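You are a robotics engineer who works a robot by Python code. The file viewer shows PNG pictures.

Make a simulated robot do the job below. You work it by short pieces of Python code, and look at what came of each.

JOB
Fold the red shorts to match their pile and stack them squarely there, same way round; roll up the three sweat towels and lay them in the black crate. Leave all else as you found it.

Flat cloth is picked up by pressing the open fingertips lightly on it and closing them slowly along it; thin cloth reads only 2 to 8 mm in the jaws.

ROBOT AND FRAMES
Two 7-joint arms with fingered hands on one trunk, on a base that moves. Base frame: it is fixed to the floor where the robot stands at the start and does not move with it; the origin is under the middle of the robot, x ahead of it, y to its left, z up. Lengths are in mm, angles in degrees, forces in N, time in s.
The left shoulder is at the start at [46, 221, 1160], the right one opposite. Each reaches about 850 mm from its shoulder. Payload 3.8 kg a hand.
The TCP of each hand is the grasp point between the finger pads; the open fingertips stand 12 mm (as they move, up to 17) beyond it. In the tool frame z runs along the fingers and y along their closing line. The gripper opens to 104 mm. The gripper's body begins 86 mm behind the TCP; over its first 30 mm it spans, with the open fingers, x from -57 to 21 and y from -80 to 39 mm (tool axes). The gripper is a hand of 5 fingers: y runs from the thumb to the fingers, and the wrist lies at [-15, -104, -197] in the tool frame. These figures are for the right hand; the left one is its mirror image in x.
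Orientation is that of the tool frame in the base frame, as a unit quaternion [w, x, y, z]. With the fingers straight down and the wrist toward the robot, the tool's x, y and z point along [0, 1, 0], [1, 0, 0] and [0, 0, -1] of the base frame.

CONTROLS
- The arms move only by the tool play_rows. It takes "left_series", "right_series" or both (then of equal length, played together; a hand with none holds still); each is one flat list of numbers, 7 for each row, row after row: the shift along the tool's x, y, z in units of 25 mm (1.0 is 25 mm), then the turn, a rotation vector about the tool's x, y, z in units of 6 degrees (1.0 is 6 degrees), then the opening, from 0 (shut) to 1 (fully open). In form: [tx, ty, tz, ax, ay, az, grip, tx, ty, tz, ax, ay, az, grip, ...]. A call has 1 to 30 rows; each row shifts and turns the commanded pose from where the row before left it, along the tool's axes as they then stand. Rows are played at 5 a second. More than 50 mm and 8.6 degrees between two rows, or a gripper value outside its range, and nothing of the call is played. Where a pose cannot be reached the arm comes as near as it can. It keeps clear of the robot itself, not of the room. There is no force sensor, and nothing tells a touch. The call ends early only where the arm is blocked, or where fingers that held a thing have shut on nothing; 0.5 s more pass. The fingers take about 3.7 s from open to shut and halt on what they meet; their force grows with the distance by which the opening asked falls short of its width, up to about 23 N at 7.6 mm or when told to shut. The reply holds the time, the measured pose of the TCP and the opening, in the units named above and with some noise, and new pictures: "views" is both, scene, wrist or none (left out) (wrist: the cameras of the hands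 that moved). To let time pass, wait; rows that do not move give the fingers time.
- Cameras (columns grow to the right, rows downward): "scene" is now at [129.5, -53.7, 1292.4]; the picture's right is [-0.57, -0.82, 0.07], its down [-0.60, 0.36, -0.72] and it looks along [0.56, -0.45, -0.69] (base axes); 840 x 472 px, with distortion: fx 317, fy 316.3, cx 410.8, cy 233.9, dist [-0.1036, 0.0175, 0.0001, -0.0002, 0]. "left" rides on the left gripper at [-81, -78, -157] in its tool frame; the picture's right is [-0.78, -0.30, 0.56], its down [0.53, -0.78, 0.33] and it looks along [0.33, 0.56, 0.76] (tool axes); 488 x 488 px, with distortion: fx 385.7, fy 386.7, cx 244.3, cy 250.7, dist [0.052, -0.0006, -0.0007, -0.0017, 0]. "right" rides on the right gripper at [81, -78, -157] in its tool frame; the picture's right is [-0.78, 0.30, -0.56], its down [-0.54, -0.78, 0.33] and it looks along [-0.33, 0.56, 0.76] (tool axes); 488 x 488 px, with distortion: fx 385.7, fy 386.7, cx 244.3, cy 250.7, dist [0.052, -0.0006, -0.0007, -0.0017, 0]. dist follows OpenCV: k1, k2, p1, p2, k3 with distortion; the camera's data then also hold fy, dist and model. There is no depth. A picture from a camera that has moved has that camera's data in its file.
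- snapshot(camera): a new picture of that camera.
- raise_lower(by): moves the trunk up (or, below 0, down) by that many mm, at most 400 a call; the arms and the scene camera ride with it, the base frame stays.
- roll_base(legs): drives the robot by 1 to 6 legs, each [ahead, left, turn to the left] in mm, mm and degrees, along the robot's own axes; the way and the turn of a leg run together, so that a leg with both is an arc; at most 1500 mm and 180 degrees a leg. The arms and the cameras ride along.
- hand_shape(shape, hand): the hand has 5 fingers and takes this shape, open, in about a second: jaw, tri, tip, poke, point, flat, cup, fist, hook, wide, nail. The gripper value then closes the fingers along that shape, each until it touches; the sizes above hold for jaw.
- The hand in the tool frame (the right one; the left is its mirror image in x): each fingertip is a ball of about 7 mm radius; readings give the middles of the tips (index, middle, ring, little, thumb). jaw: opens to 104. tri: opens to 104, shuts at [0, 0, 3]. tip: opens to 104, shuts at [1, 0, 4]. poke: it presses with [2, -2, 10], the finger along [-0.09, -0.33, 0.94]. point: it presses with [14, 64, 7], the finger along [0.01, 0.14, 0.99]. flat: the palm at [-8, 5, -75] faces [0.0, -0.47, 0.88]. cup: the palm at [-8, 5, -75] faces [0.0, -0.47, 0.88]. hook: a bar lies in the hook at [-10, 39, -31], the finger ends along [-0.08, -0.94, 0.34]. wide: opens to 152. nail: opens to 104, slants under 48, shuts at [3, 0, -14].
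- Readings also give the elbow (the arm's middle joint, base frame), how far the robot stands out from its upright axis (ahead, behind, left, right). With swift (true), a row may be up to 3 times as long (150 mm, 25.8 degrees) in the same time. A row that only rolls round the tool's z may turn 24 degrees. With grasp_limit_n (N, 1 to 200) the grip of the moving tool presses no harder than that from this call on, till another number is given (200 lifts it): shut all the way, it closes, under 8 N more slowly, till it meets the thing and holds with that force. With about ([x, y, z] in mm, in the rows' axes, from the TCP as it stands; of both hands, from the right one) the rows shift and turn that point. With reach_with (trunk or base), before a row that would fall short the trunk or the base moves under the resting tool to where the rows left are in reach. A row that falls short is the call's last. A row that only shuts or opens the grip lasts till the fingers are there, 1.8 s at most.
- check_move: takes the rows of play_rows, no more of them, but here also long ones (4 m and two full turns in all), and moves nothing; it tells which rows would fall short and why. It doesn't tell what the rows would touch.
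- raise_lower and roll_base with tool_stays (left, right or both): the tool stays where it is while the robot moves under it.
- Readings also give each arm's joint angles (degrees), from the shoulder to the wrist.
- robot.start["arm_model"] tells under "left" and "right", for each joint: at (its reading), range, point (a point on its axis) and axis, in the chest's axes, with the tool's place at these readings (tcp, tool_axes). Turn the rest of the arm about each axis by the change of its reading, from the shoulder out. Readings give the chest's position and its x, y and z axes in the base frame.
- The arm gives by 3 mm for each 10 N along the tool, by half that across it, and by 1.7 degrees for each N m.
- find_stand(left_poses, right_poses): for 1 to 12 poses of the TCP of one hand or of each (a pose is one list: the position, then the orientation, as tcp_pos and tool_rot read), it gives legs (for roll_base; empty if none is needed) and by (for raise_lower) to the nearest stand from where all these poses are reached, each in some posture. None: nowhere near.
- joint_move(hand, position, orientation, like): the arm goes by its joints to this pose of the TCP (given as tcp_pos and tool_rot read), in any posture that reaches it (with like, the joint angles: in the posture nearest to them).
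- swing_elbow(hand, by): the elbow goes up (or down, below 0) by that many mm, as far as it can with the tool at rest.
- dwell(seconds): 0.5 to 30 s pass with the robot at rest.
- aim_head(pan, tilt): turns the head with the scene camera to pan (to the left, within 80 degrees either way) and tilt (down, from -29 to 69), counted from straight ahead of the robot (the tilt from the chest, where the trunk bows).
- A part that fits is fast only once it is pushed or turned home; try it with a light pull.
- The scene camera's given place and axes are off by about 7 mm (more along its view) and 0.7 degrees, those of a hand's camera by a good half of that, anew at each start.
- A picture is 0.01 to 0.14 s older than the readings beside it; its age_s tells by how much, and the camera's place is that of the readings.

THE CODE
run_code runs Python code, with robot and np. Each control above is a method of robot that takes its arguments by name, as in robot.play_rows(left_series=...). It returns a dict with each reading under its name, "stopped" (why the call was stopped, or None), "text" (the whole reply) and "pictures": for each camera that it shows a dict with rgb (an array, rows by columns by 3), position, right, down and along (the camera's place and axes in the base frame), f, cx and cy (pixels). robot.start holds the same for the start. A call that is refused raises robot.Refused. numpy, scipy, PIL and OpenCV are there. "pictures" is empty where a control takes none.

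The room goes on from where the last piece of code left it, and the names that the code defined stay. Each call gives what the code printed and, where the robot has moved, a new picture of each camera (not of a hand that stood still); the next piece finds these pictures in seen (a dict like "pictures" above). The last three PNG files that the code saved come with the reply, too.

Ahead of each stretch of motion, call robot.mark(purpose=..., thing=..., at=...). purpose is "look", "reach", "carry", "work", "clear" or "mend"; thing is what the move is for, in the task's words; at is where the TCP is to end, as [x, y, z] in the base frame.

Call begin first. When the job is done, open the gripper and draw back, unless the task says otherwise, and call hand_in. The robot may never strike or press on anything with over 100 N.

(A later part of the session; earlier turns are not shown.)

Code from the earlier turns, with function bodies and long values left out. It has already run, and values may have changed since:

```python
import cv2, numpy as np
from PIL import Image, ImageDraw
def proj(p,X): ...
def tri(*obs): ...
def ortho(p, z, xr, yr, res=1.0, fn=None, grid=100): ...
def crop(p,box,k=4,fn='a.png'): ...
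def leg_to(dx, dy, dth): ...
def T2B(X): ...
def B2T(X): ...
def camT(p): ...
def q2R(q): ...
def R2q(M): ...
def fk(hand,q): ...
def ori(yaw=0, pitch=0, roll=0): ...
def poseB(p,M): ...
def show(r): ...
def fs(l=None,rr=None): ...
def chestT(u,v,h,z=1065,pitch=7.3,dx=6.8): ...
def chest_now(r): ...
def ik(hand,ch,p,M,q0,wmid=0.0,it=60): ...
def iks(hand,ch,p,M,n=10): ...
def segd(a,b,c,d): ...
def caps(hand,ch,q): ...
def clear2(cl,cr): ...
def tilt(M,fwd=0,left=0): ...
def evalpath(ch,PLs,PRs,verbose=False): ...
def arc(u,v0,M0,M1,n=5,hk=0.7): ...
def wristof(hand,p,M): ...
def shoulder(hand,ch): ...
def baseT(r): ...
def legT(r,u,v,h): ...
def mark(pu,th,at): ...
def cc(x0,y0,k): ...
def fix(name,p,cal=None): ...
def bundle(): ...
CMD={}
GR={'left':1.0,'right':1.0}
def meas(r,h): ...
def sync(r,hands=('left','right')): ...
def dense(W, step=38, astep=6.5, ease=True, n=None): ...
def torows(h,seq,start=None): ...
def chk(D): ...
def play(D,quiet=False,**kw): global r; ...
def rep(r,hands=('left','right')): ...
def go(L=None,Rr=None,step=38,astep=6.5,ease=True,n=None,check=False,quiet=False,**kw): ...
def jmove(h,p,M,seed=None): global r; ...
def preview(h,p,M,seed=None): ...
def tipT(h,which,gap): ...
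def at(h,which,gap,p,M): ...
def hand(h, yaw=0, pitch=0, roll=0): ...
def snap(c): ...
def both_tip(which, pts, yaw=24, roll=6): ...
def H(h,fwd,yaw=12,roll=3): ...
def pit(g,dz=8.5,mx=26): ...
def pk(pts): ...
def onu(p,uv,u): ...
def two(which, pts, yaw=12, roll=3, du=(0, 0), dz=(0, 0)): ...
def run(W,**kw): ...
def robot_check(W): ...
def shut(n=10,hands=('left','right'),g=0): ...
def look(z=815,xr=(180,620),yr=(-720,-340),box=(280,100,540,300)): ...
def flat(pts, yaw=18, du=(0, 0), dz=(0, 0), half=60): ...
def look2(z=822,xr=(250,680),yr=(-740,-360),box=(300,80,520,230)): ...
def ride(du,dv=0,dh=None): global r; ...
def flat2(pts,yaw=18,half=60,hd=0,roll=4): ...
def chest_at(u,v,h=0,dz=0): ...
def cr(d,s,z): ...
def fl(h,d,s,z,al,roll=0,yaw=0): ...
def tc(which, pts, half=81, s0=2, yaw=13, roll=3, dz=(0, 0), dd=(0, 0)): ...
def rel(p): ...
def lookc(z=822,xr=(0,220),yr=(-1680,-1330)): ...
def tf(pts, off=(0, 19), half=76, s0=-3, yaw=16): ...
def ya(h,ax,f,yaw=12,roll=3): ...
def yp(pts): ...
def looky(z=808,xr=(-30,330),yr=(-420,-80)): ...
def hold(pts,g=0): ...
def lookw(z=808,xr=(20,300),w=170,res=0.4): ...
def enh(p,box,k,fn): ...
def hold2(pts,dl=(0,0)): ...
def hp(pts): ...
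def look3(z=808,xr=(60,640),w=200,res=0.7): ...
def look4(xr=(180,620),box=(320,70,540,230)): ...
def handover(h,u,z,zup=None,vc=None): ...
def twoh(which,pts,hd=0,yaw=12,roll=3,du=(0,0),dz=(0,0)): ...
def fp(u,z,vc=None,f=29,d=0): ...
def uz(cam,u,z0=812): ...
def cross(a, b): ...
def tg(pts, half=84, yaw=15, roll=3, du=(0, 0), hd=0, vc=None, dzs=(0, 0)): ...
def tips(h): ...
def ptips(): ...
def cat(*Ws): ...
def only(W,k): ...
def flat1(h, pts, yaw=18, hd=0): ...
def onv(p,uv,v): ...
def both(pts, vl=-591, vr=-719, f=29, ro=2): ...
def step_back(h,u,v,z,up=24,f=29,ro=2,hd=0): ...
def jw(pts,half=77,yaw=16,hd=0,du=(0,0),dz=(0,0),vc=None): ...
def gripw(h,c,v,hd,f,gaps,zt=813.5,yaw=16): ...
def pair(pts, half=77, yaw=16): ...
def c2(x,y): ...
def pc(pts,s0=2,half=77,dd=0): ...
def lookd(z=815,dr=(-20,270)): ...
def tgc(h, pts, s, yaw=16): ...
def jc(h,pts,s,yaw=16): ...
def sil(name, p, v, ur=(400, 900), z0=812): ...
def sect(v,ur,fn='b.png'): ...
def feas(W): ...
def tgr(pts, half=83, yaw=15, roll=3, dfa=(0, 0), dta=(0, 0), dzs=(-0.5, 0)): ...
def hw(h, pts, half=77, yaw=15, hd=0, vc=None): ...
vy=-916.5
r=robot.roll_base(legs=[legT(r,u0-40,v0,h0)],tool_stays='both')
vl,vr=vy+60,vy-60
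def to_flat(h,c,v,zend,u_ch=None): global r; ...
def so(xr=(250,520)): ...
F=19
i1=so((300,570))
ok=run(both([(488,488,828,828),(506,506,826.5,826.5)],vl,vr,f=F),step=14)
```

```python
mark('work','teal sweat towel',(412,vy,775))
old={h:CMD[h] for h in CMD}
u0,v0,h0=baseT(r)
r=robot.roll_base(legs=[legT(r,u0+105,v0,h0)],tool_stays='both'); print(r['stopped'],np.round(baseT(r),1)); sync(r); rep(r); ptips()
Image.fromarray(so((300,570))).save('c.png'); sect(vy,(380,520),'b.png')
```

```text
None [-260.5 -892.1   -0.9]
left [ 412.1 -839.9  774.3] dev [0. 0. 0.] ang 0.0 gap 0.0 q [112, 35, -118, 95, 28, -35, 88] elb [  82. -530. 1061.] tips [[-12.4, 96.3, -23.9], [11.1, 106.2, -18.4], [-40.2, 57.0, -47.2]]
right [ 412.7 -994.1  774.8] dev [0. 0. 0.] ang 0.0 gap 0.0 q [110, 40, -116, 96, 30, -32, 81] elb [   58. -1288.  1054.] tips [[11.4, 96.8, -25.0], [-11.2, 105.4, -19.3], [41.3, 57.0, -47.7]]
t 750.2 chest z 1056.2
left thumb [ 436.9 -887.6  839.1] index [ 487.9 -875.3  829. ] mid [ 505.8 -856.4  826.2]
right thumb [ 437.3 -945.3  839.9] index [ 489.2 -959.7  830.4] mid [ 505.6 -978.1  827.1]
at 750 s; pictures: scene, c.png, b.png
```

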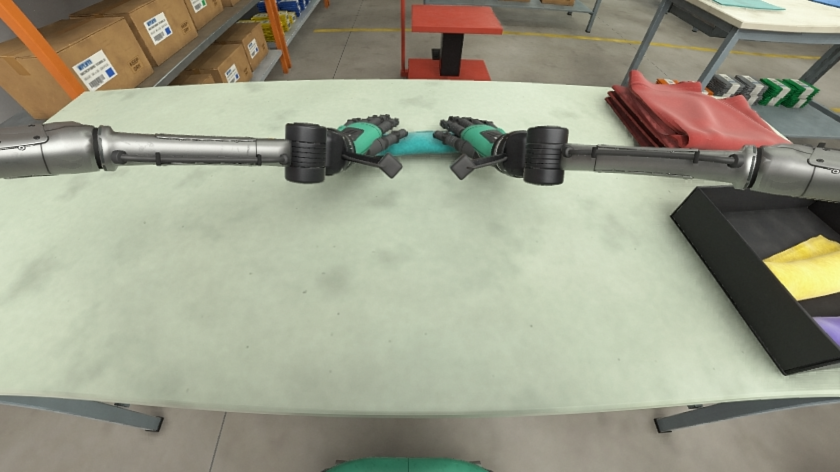

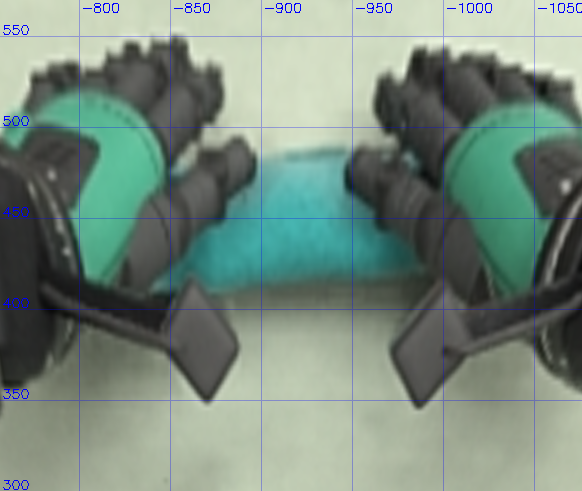

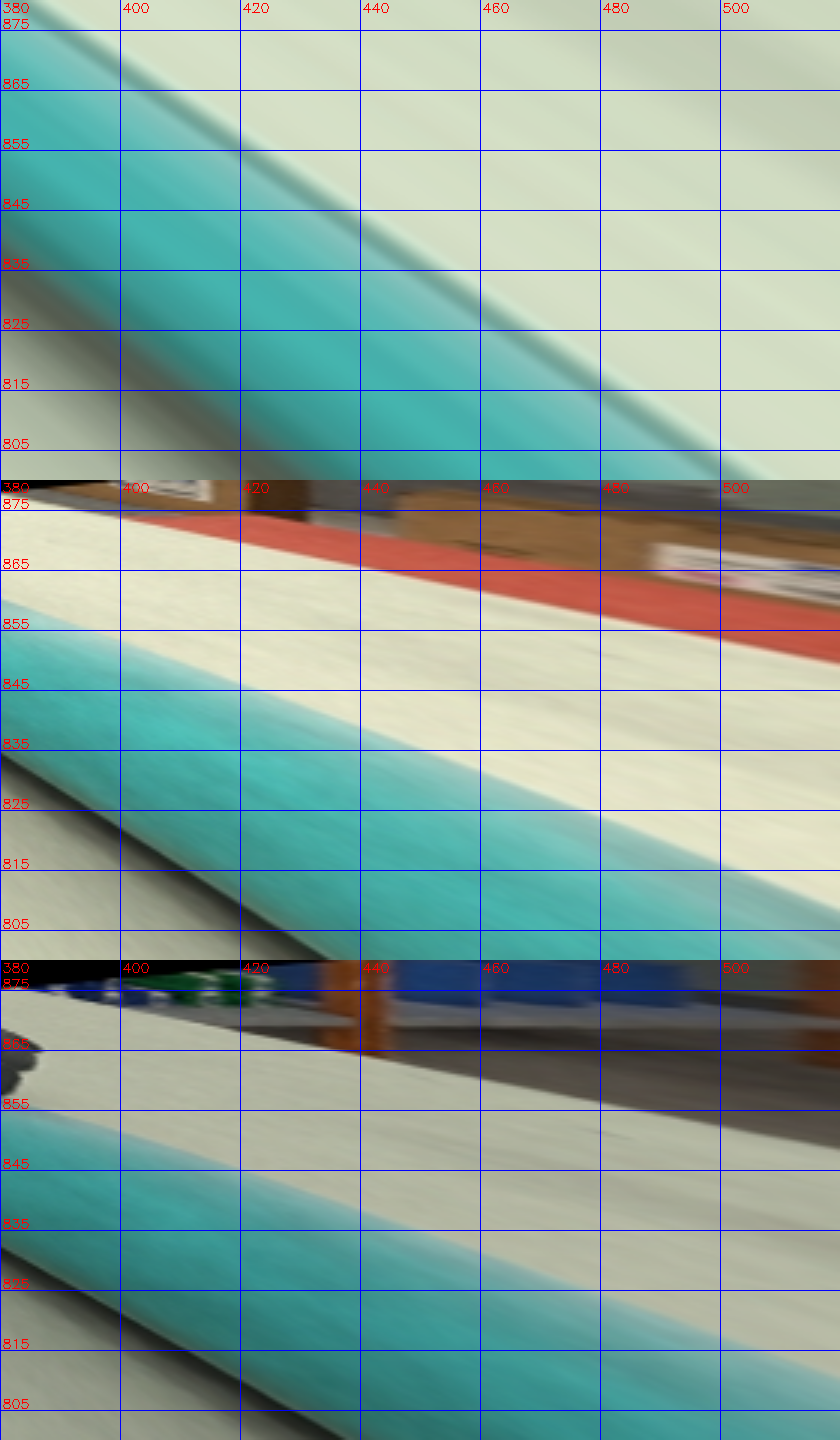

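```python
mark('work','teal sweat towel',(425,vy,778))
F=20
ok=step_back('left',448,vl,832,up=27,f=F)
if ok: ok=step_back('right',454,vr,832,up=27,f=F)
i1=so((330,600))
if ok: ok=run(both([(468,473,831,831),(495,499,829.6,829.6),(517,520,828.4,828.4)],vl,vr,f=F),step=15); ptips()
Image.fromarray(np.hstack([i1,so((330,600))])).save('c.png'); sect(vy,(400,540),'b.png')
```

```text
left [ 424.3 -840.3  775.5] dev [ 0.  -0.4  0.3] ang 0.1 gap 96.1 q [111, 34, -118, 92, 28, -34, 88] elb [  85. -535. 1060.] tips [[-11.7, 96.7, -23.9], [11.1, 106.2, -18.4], [-40.2, 57.0, -47.2]]
right [ 427.1 -992.9  775.2] dev [-0.2  0.2  0. ] ang 0.3 gap 0.0 q [109, 39, -115, 92, 30, -30, 81] elb [   63. -1282.  1050.] tips [[12.5, 96.4, -25.1], [-11.3, 105.6, -18.2], [40.8, 55.8, -47.2]]
t 755.0 chest z 1056.7
left thumb [ 448.2 -888.   840.6] index [ 500.  -875.1  831.3] mid [ 517.3 -856.8  828.7]
right thumb [ 449.9 -945.3  840.2] index [ 502.  -958.   832.2] mid [ 519.7 -977.1  827.9]
at 755 s; pictures: scene, right, left, c.png, b.png
```

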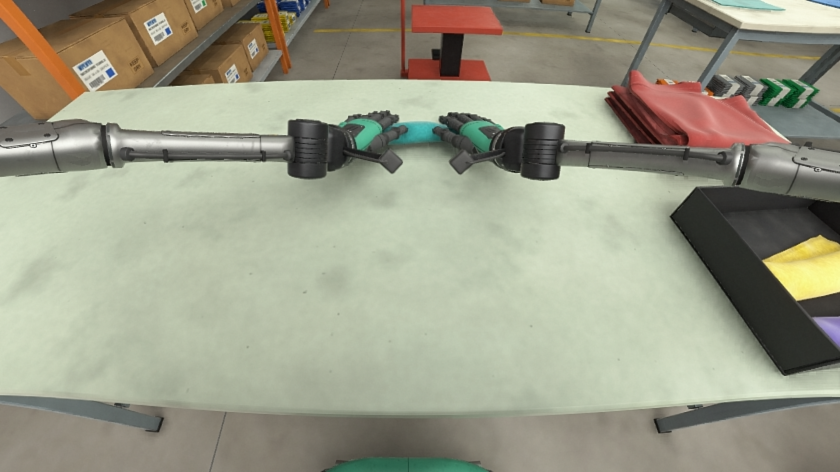

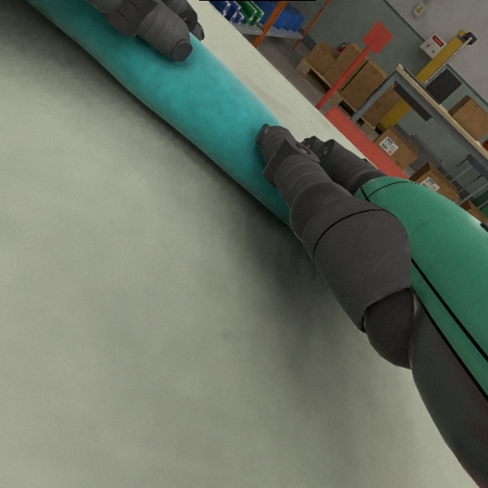

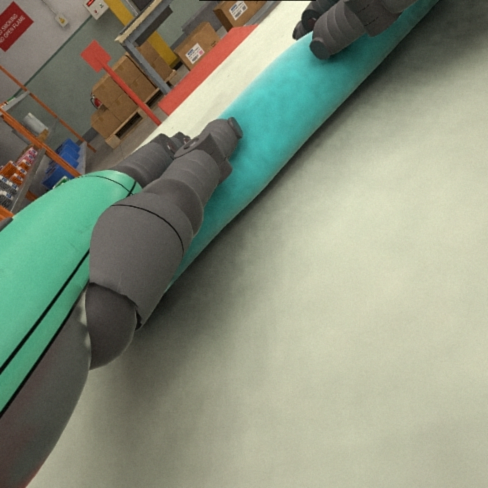

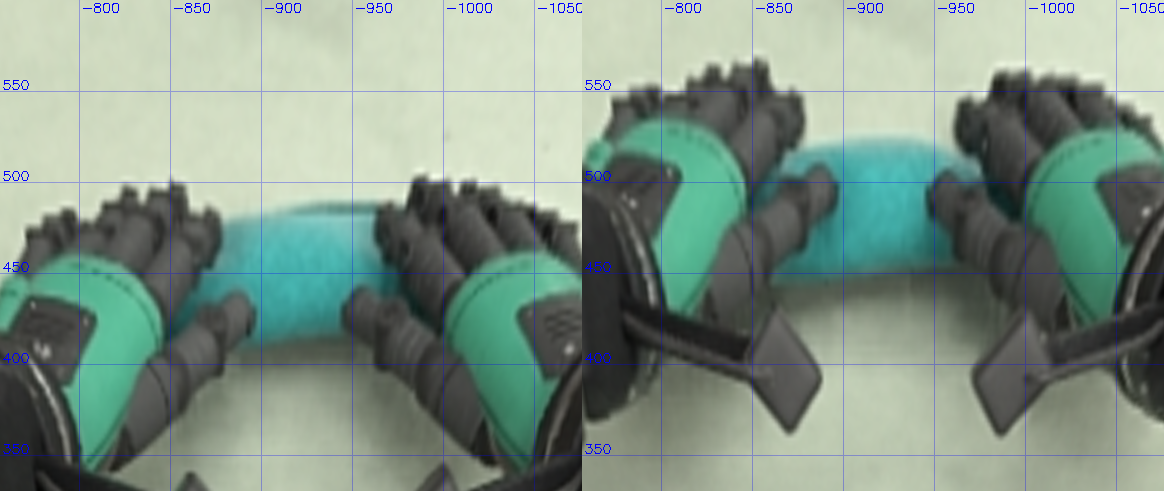

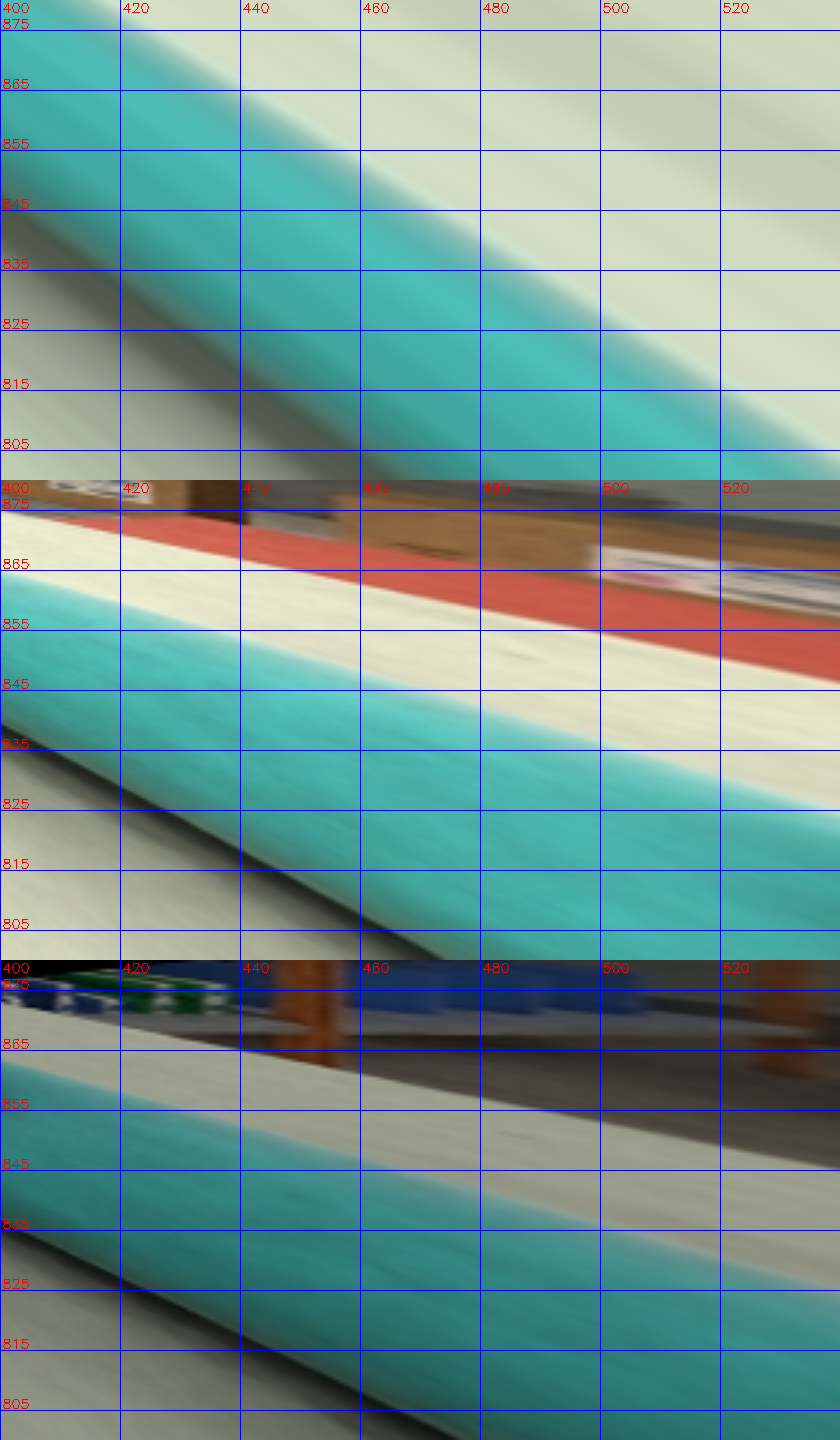

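```python
mark('reach','teal sweat towel',(462,vy+77,868))
p0,M0=CMD['left']; Mj=ya('left',0,28,15,3)
ok=run(dict(L=[(p0+[2,0,26],M0,104),(np.array([452,vy+79,888.]),Mj,104)]),quiet=True)
if ok:
    r=robot.hand_shape(shape='jaw',hand='left'); GR['left']=1.0
    rep(r); ptips()
    look4((360,580),(320,90,540,230))
```

```text
left [ 451.9 -837.4  888. ] dev [-0.1  0.1  0. ] ang 0.1 gap 100.1 q [123, 33, -117, 95, 33, -42, 83] elb [  80. -540. 1111.] tips [[-6.2, 60.1, 2.4], [10.9, 62.2, 4.8], [-8.4, -53.2, 4.0]]
right [ 427.4 -992.9  775.6] dev [0.1 0.2 0.4] ang 0.2 gap 0.0 q [109, 39, -115, 92, 30, -30, 81] elb [   63. -1282.  1050.] tips [[12.5, 96.4, -25.1], [-11.3, 105.6, -18.2], [40.8, 55.8, -47.2]]
t 757.6 chest z 1055.4
left thumb [ 406.3 -831.9  859.6] index [ 502.7 -859.   912.7] mid [ 509.9 -843.2  912.8]
right thumb [ 450.1 -945.3  840.6] index [ 502.2 -957.9  832.6] mid [ 520.  -977.1  828.4]
at 759 s; pictures: scene, left, c.png, a.png, b.png
```

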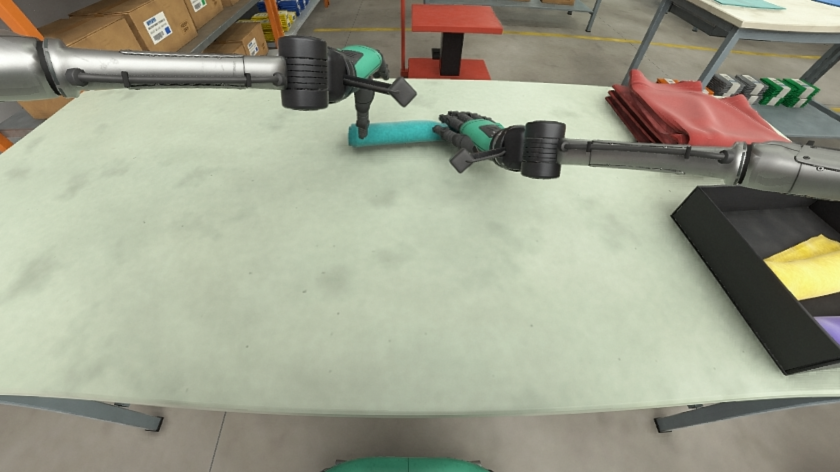

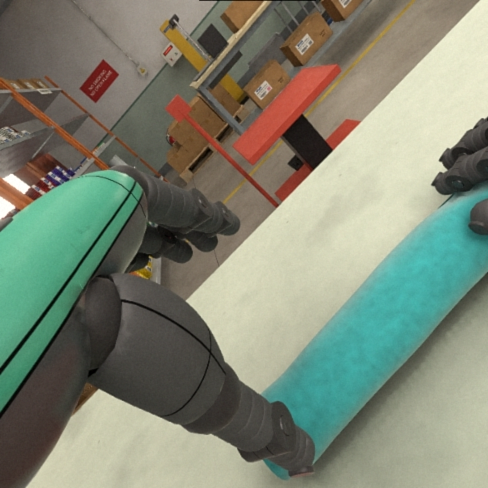

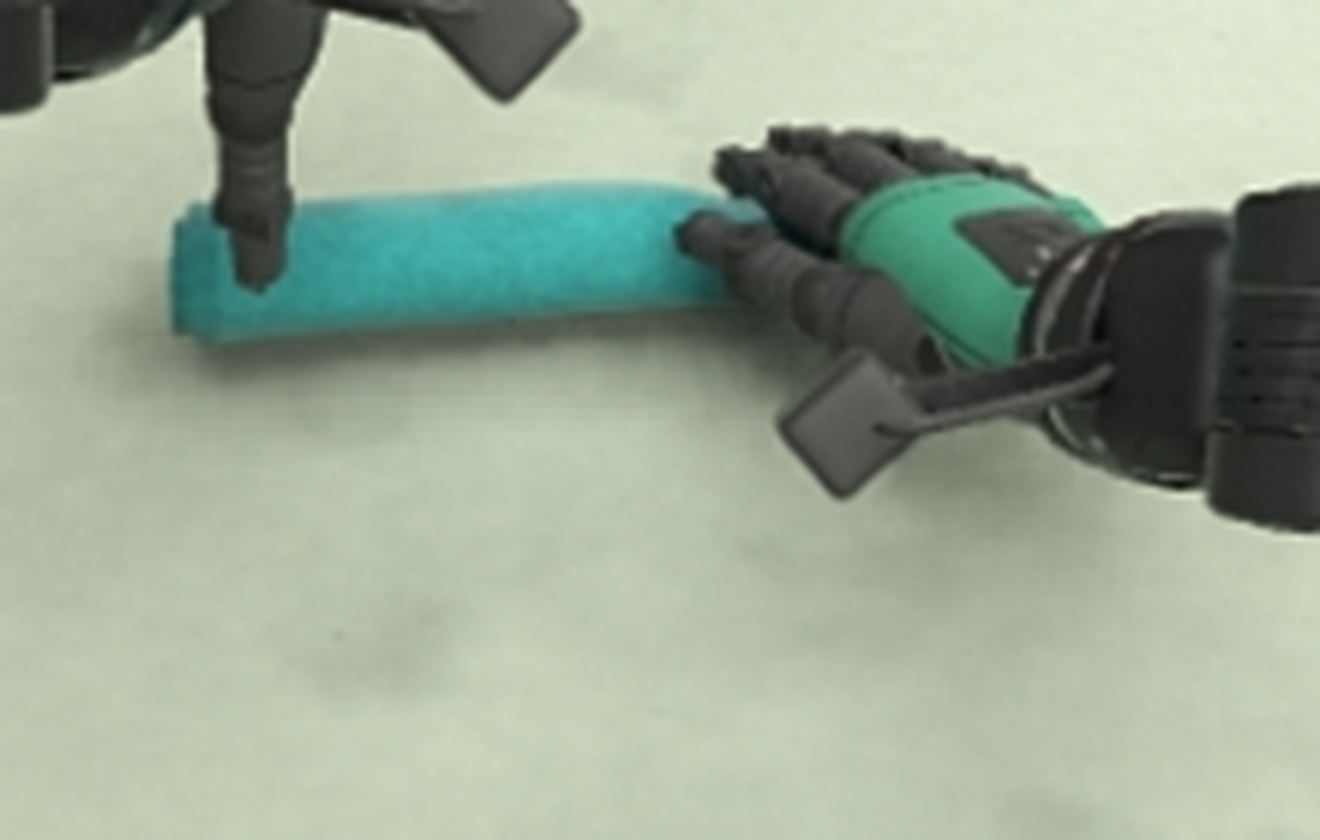

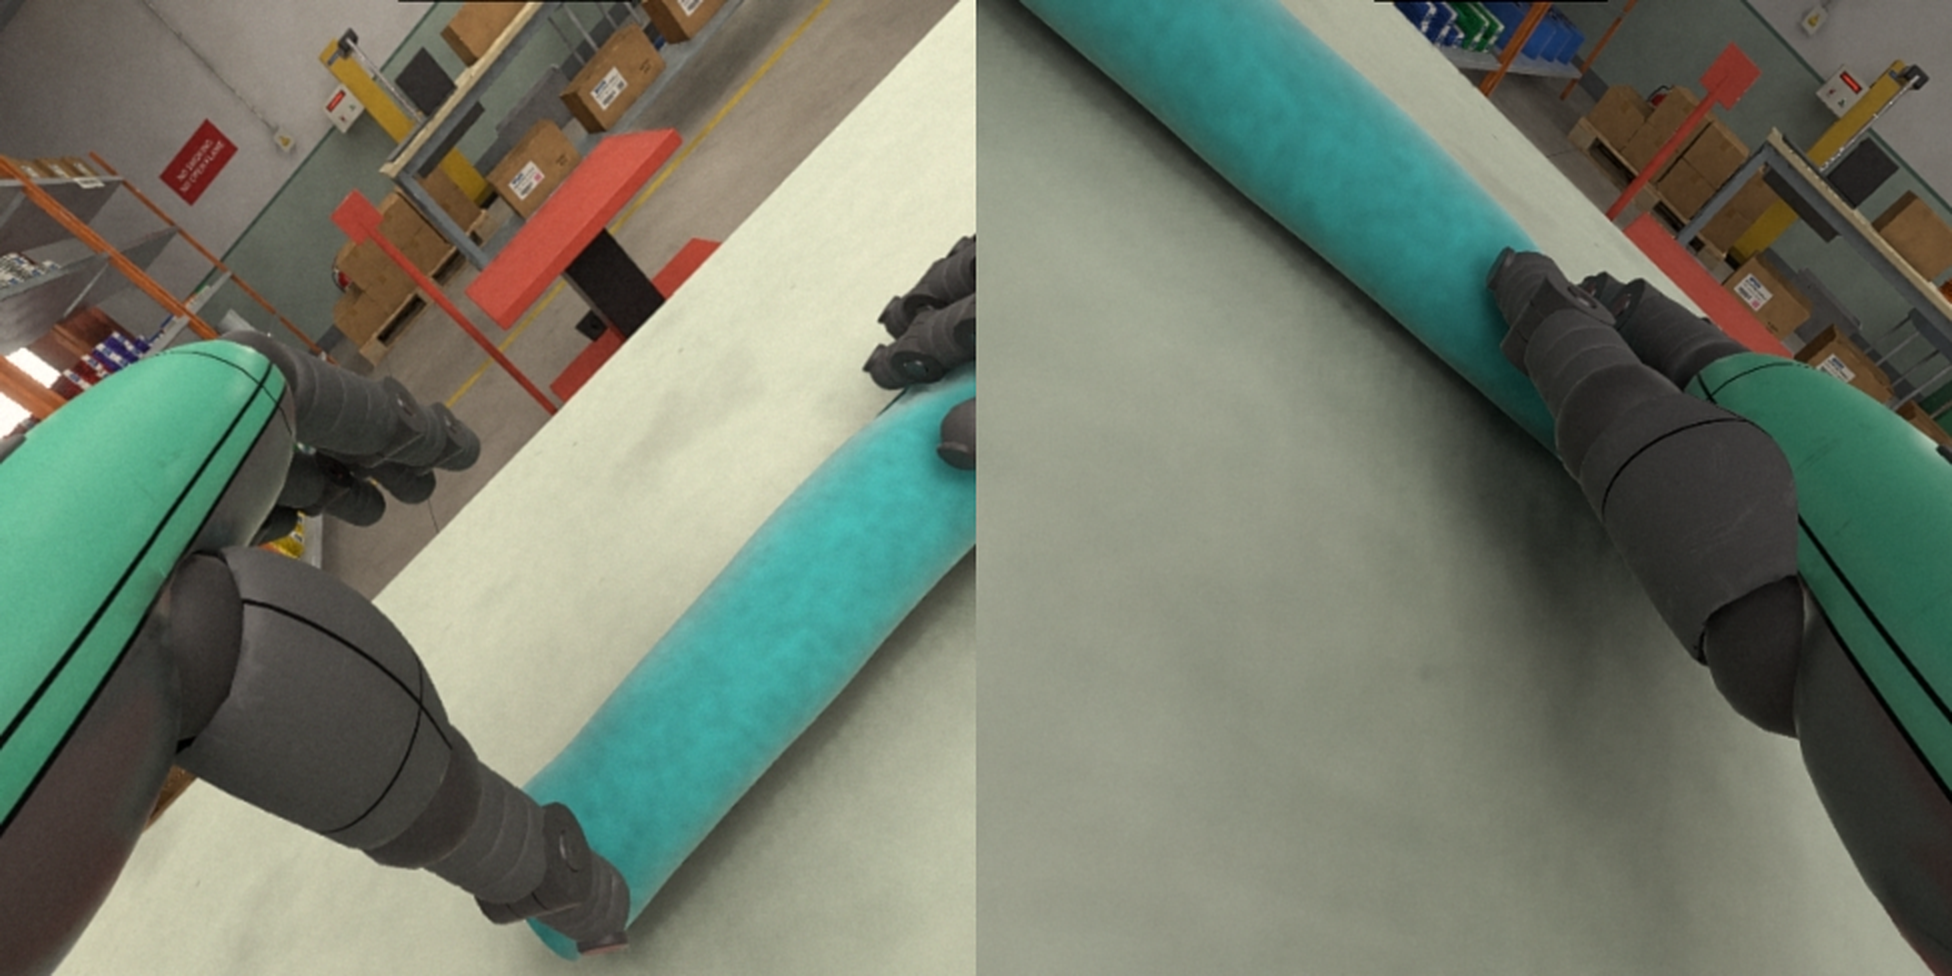

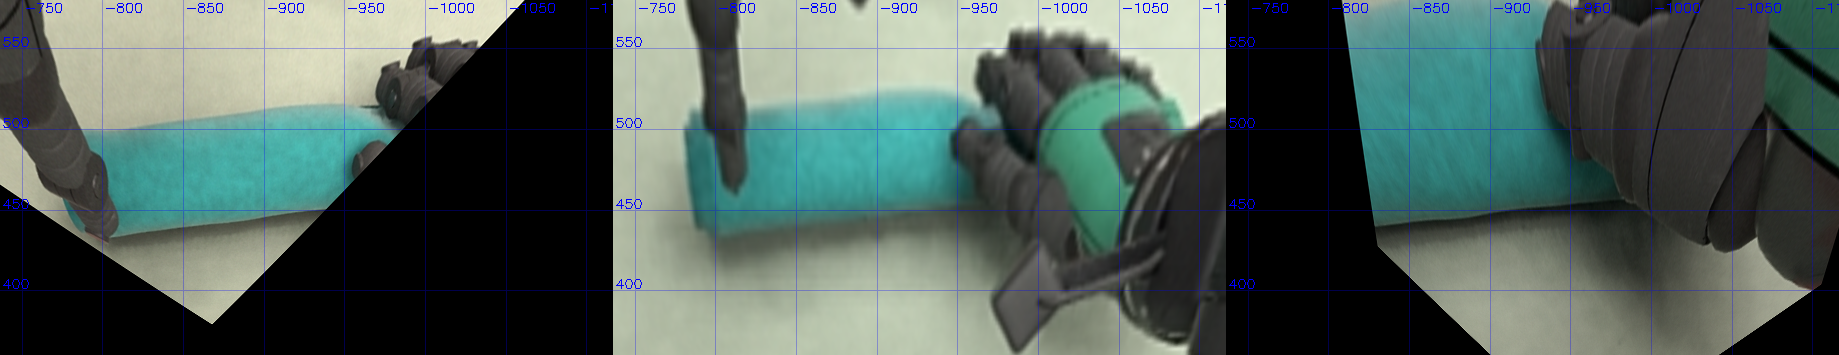

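```python
Lp=snap('left'); crop(Lp,(400,160,488,250),10,'a.png')
sect(-840,(400,540),'b.png'); sect(-930,(400,540),'c.png')
```

```text
at 759 s; pictures: a.png, b.png, c.png
```

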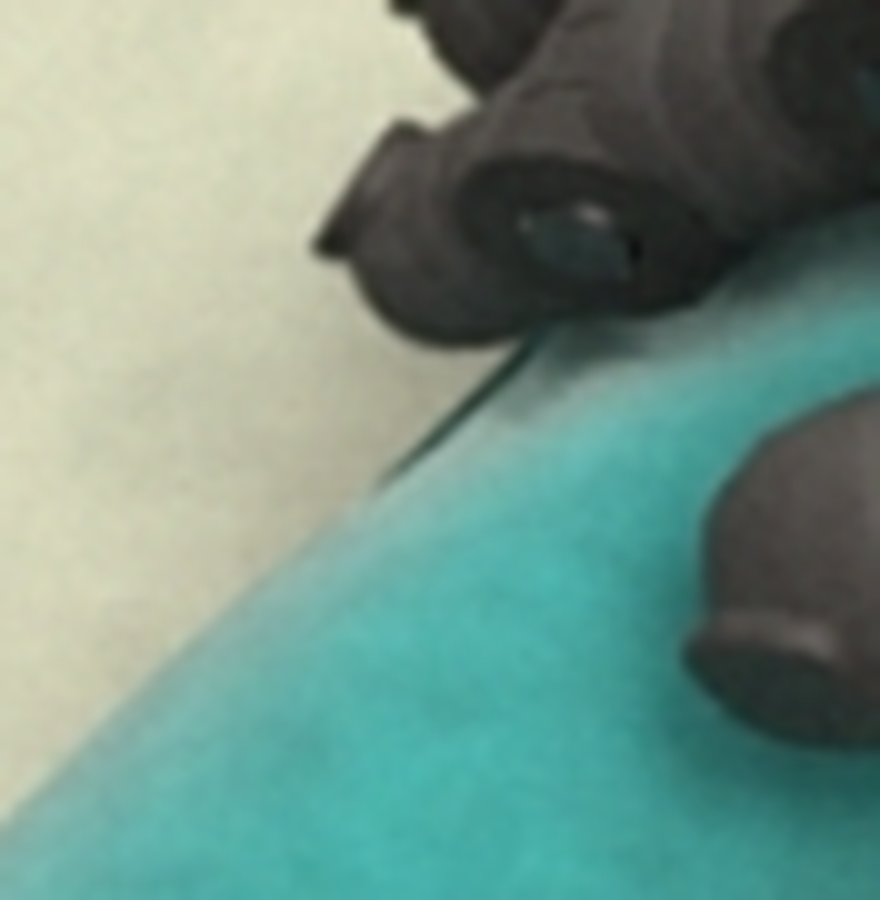

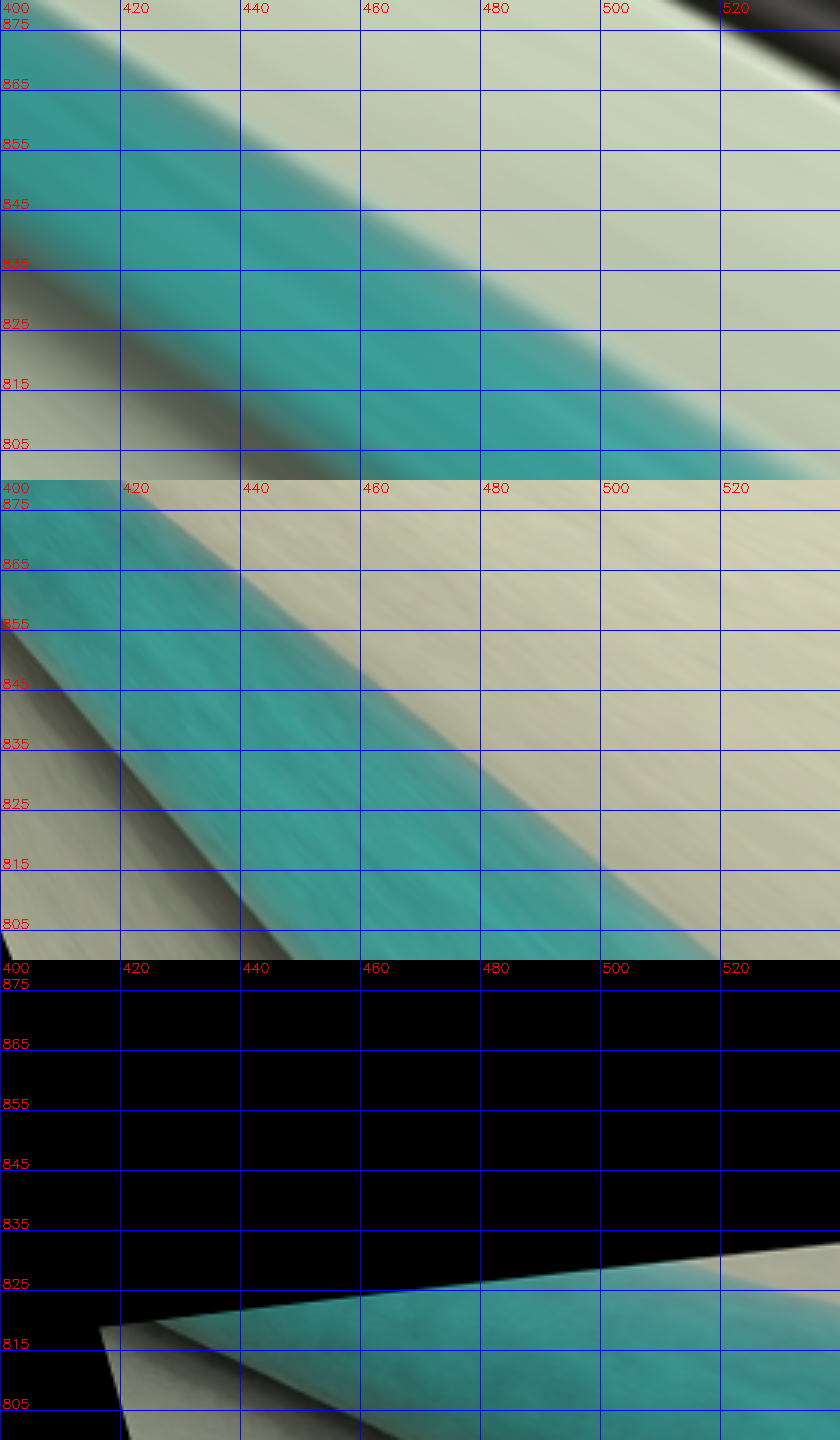

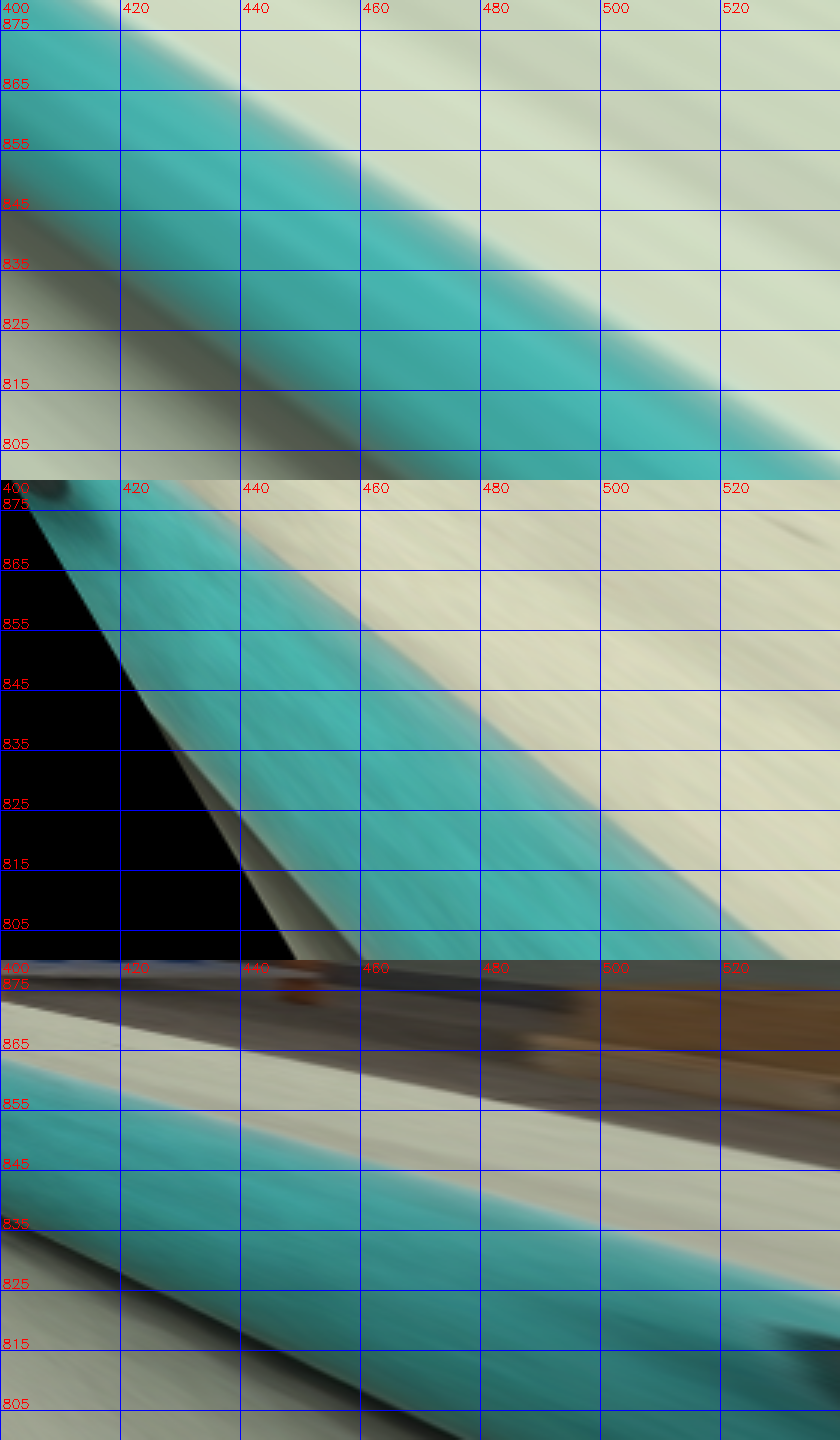

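```python
mark('reach','teal sweat towel',(458,-837,826))
HD=7
G=gripw('left',458,-837,HD,32,[(88,20),(78,3),(60,0),(42,0),(24,1.5)])
for w in G: print(w[0],w[2])
ok=run(dict(L=G),step=20); ptips()
look4((360,580),(320,90,540,230))
```

```text
[ 458.  -837.   862.1] 88
[ 458.  -837.   842.6] 78
[ 458. -837.  835.] 60
[ 458.  -837.   830.4] 42
[ 458.  -837.   827.3] 24
left [ 458.1 -837.2  828. ] dev [ 0.1 -0.2  0.7] ang 0.3 gap 23.0 q [114, 29, -117, 92, 17, -50, 96] elb [  95. -557. 1070.] tips [[-5.1, 19.2, 4.3], [10.8, 19.7, 3.0], [-2.2, -12.8, 1.5]]
t 763.5 chest z 1055.9
left thumb [ 447.8 -837.   820. ] index [ 475.8 -845.6  833.5] mid [ 477.9 -830.   836.5]
right thumb [ 450.1 -945.2  840.6] index [ 502.2 -957.9  832.6] mid [ 519.9 -977.   828.4]
at 764 s; pictures: scene, left, c.png, a.png, b.png
```

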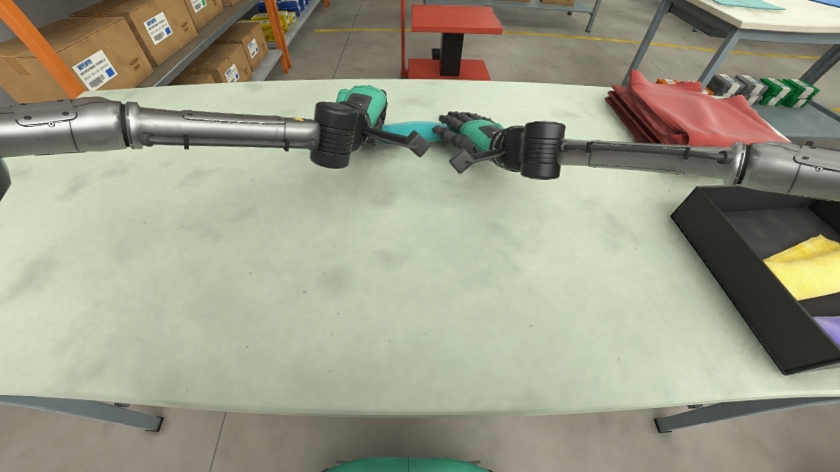

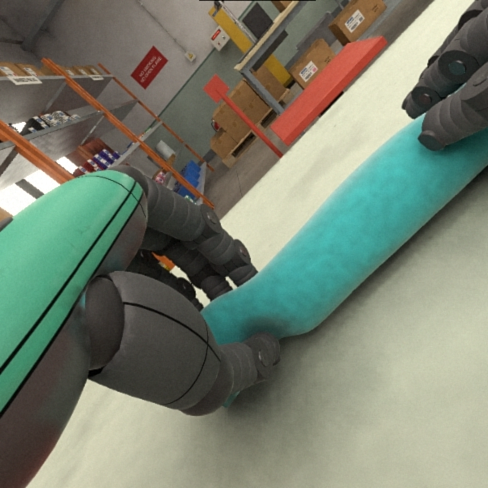

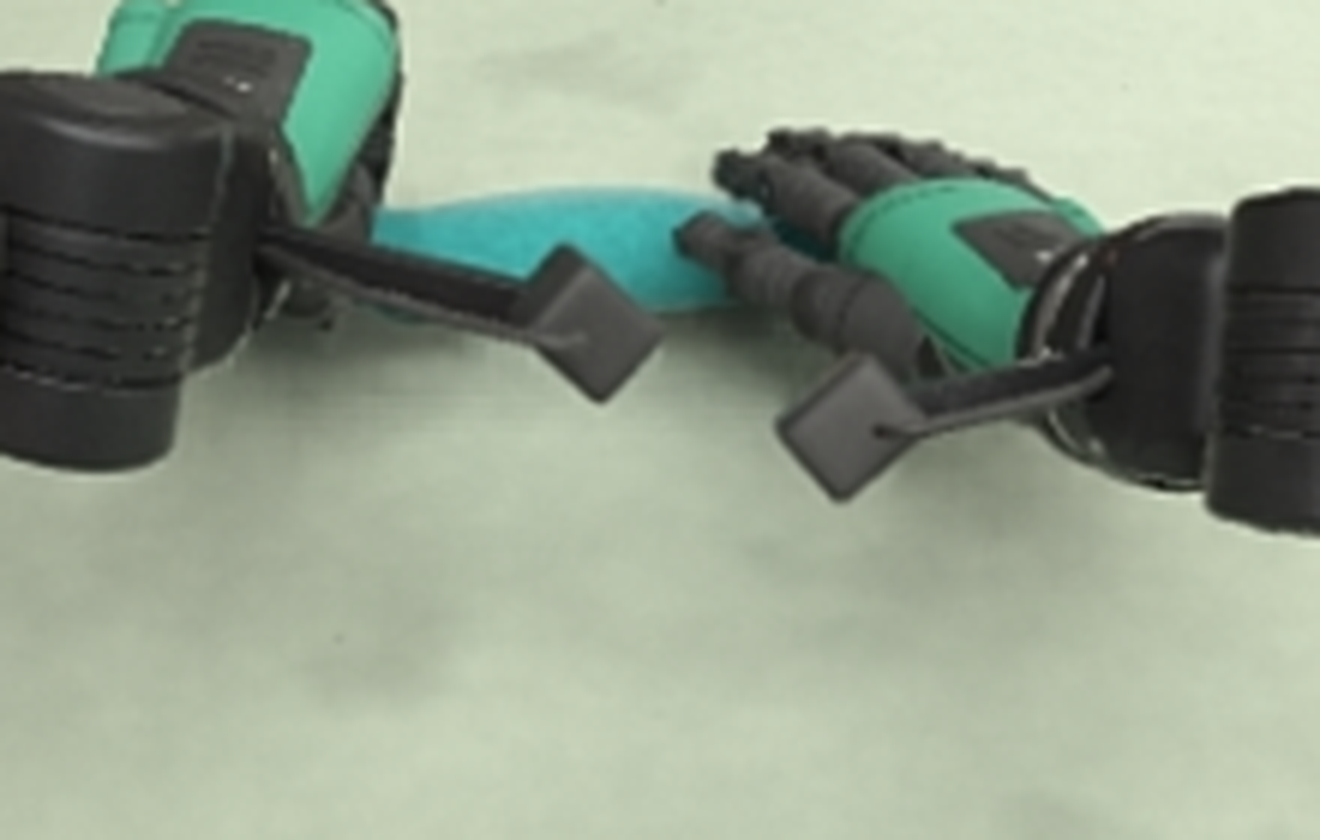

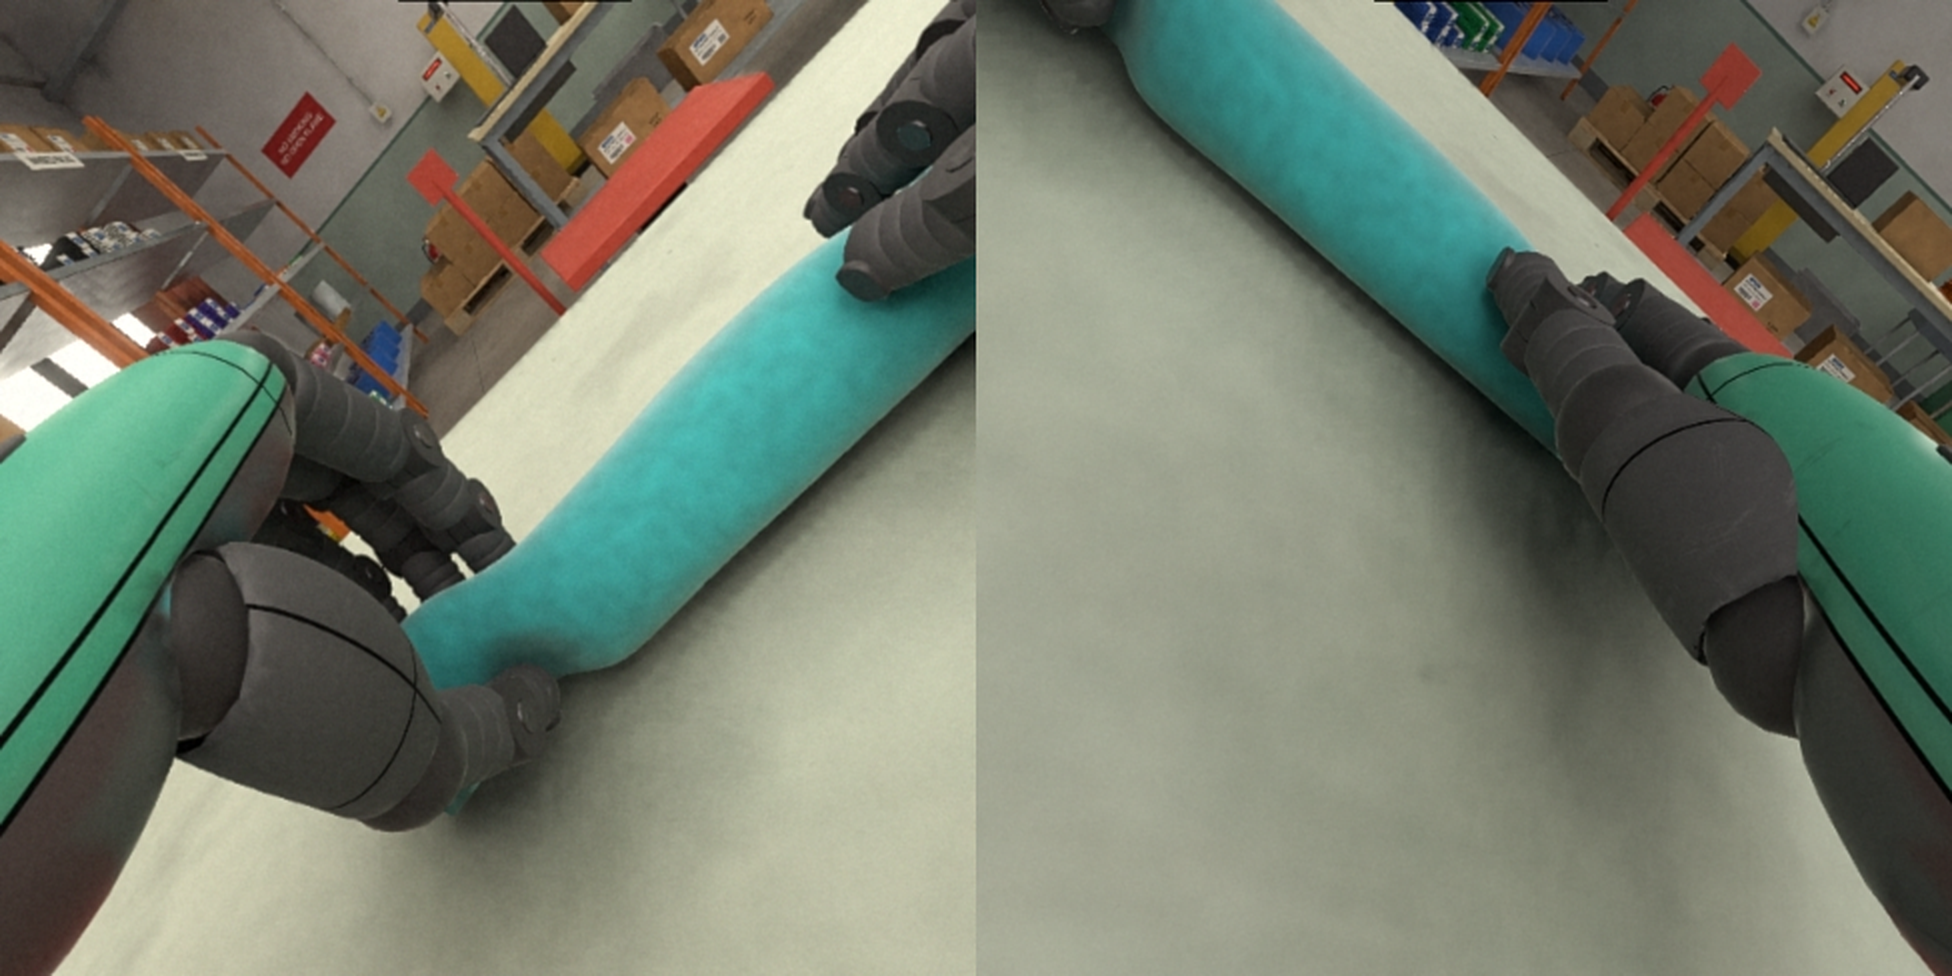

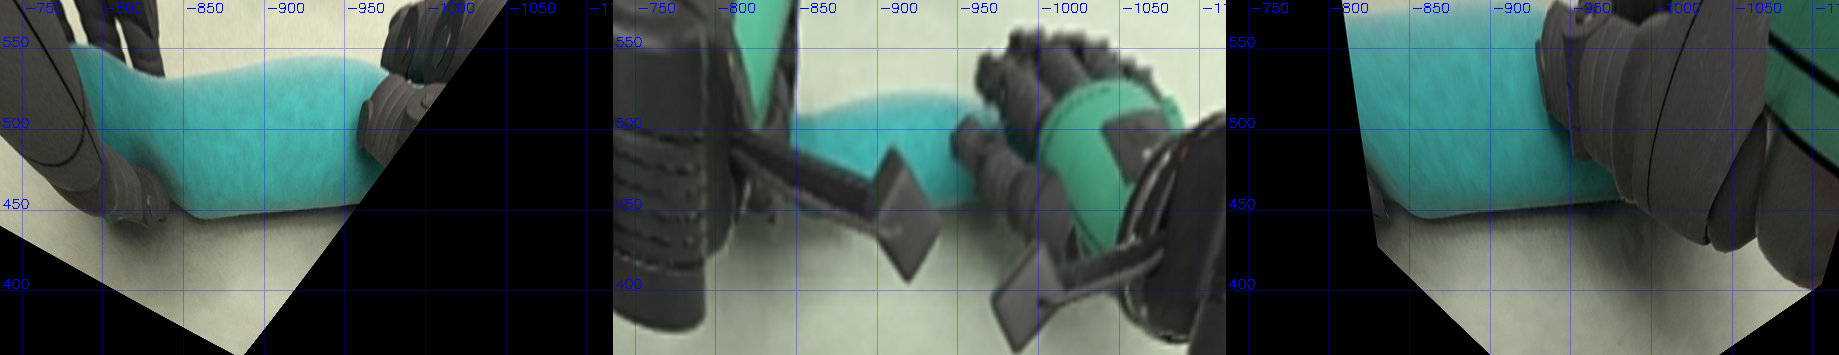

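```python
mark('reach','teal sweat towel',(466,-990,886))
p0,M0=CMD['right']; Mj=ya('right',HD-3,28,15,3)
ok=run(dict(Rr=[(p0+[2,-2,26],M0,104),(np.array([466,-993,888.]),Mj,104)]),quiet=True)
if ok:
    r=robot.hand_shape(shape='jaw',hand='right'); GR['right']=1.0
    rep(r); ptips()
    look4((360,580),(320,90,540,230)); sect(-990,(400,540),'c.png')
```

```text
left [ 457.9 -837.   827.7] dev [-0.1  0.   0.4] ang 0.3 gap 22.3 q [113, 29, -117, 92, 17, -50, 96] elb [  95. -557. 1070.] tips [[-6.6, 18.5, 3.6], [11.2, 19.1, 2.6], [-1.2, -18.1, 2.8]]
right [ 465.6 -993.4  887.9] dev [-0.4 -0.4 -0.1] ang 0.1 gap 99.7 q [121, 37, -116, 91, 36, -31, 74] elb [   61. -1274.  1103.] tips [[5.6, 59.6, 1.8], [-10.6, 61.3, 4.7], [8.9, -52.9, 4.2]]
t 766.6 chest z 1056.7
left thumb [ 443.9 -834.9  816. ] index [ 474.4 -846.7  833.3] mid [ 477.  -829.3  836.3]
right thumb [  420.6 -1001.4   859.5] index [ 514.3 -969.1  912.9] mid [ 522.2 -983.6  912.3]
at 767 s; pictures: scene, right, a.png, b.png, c.png
```

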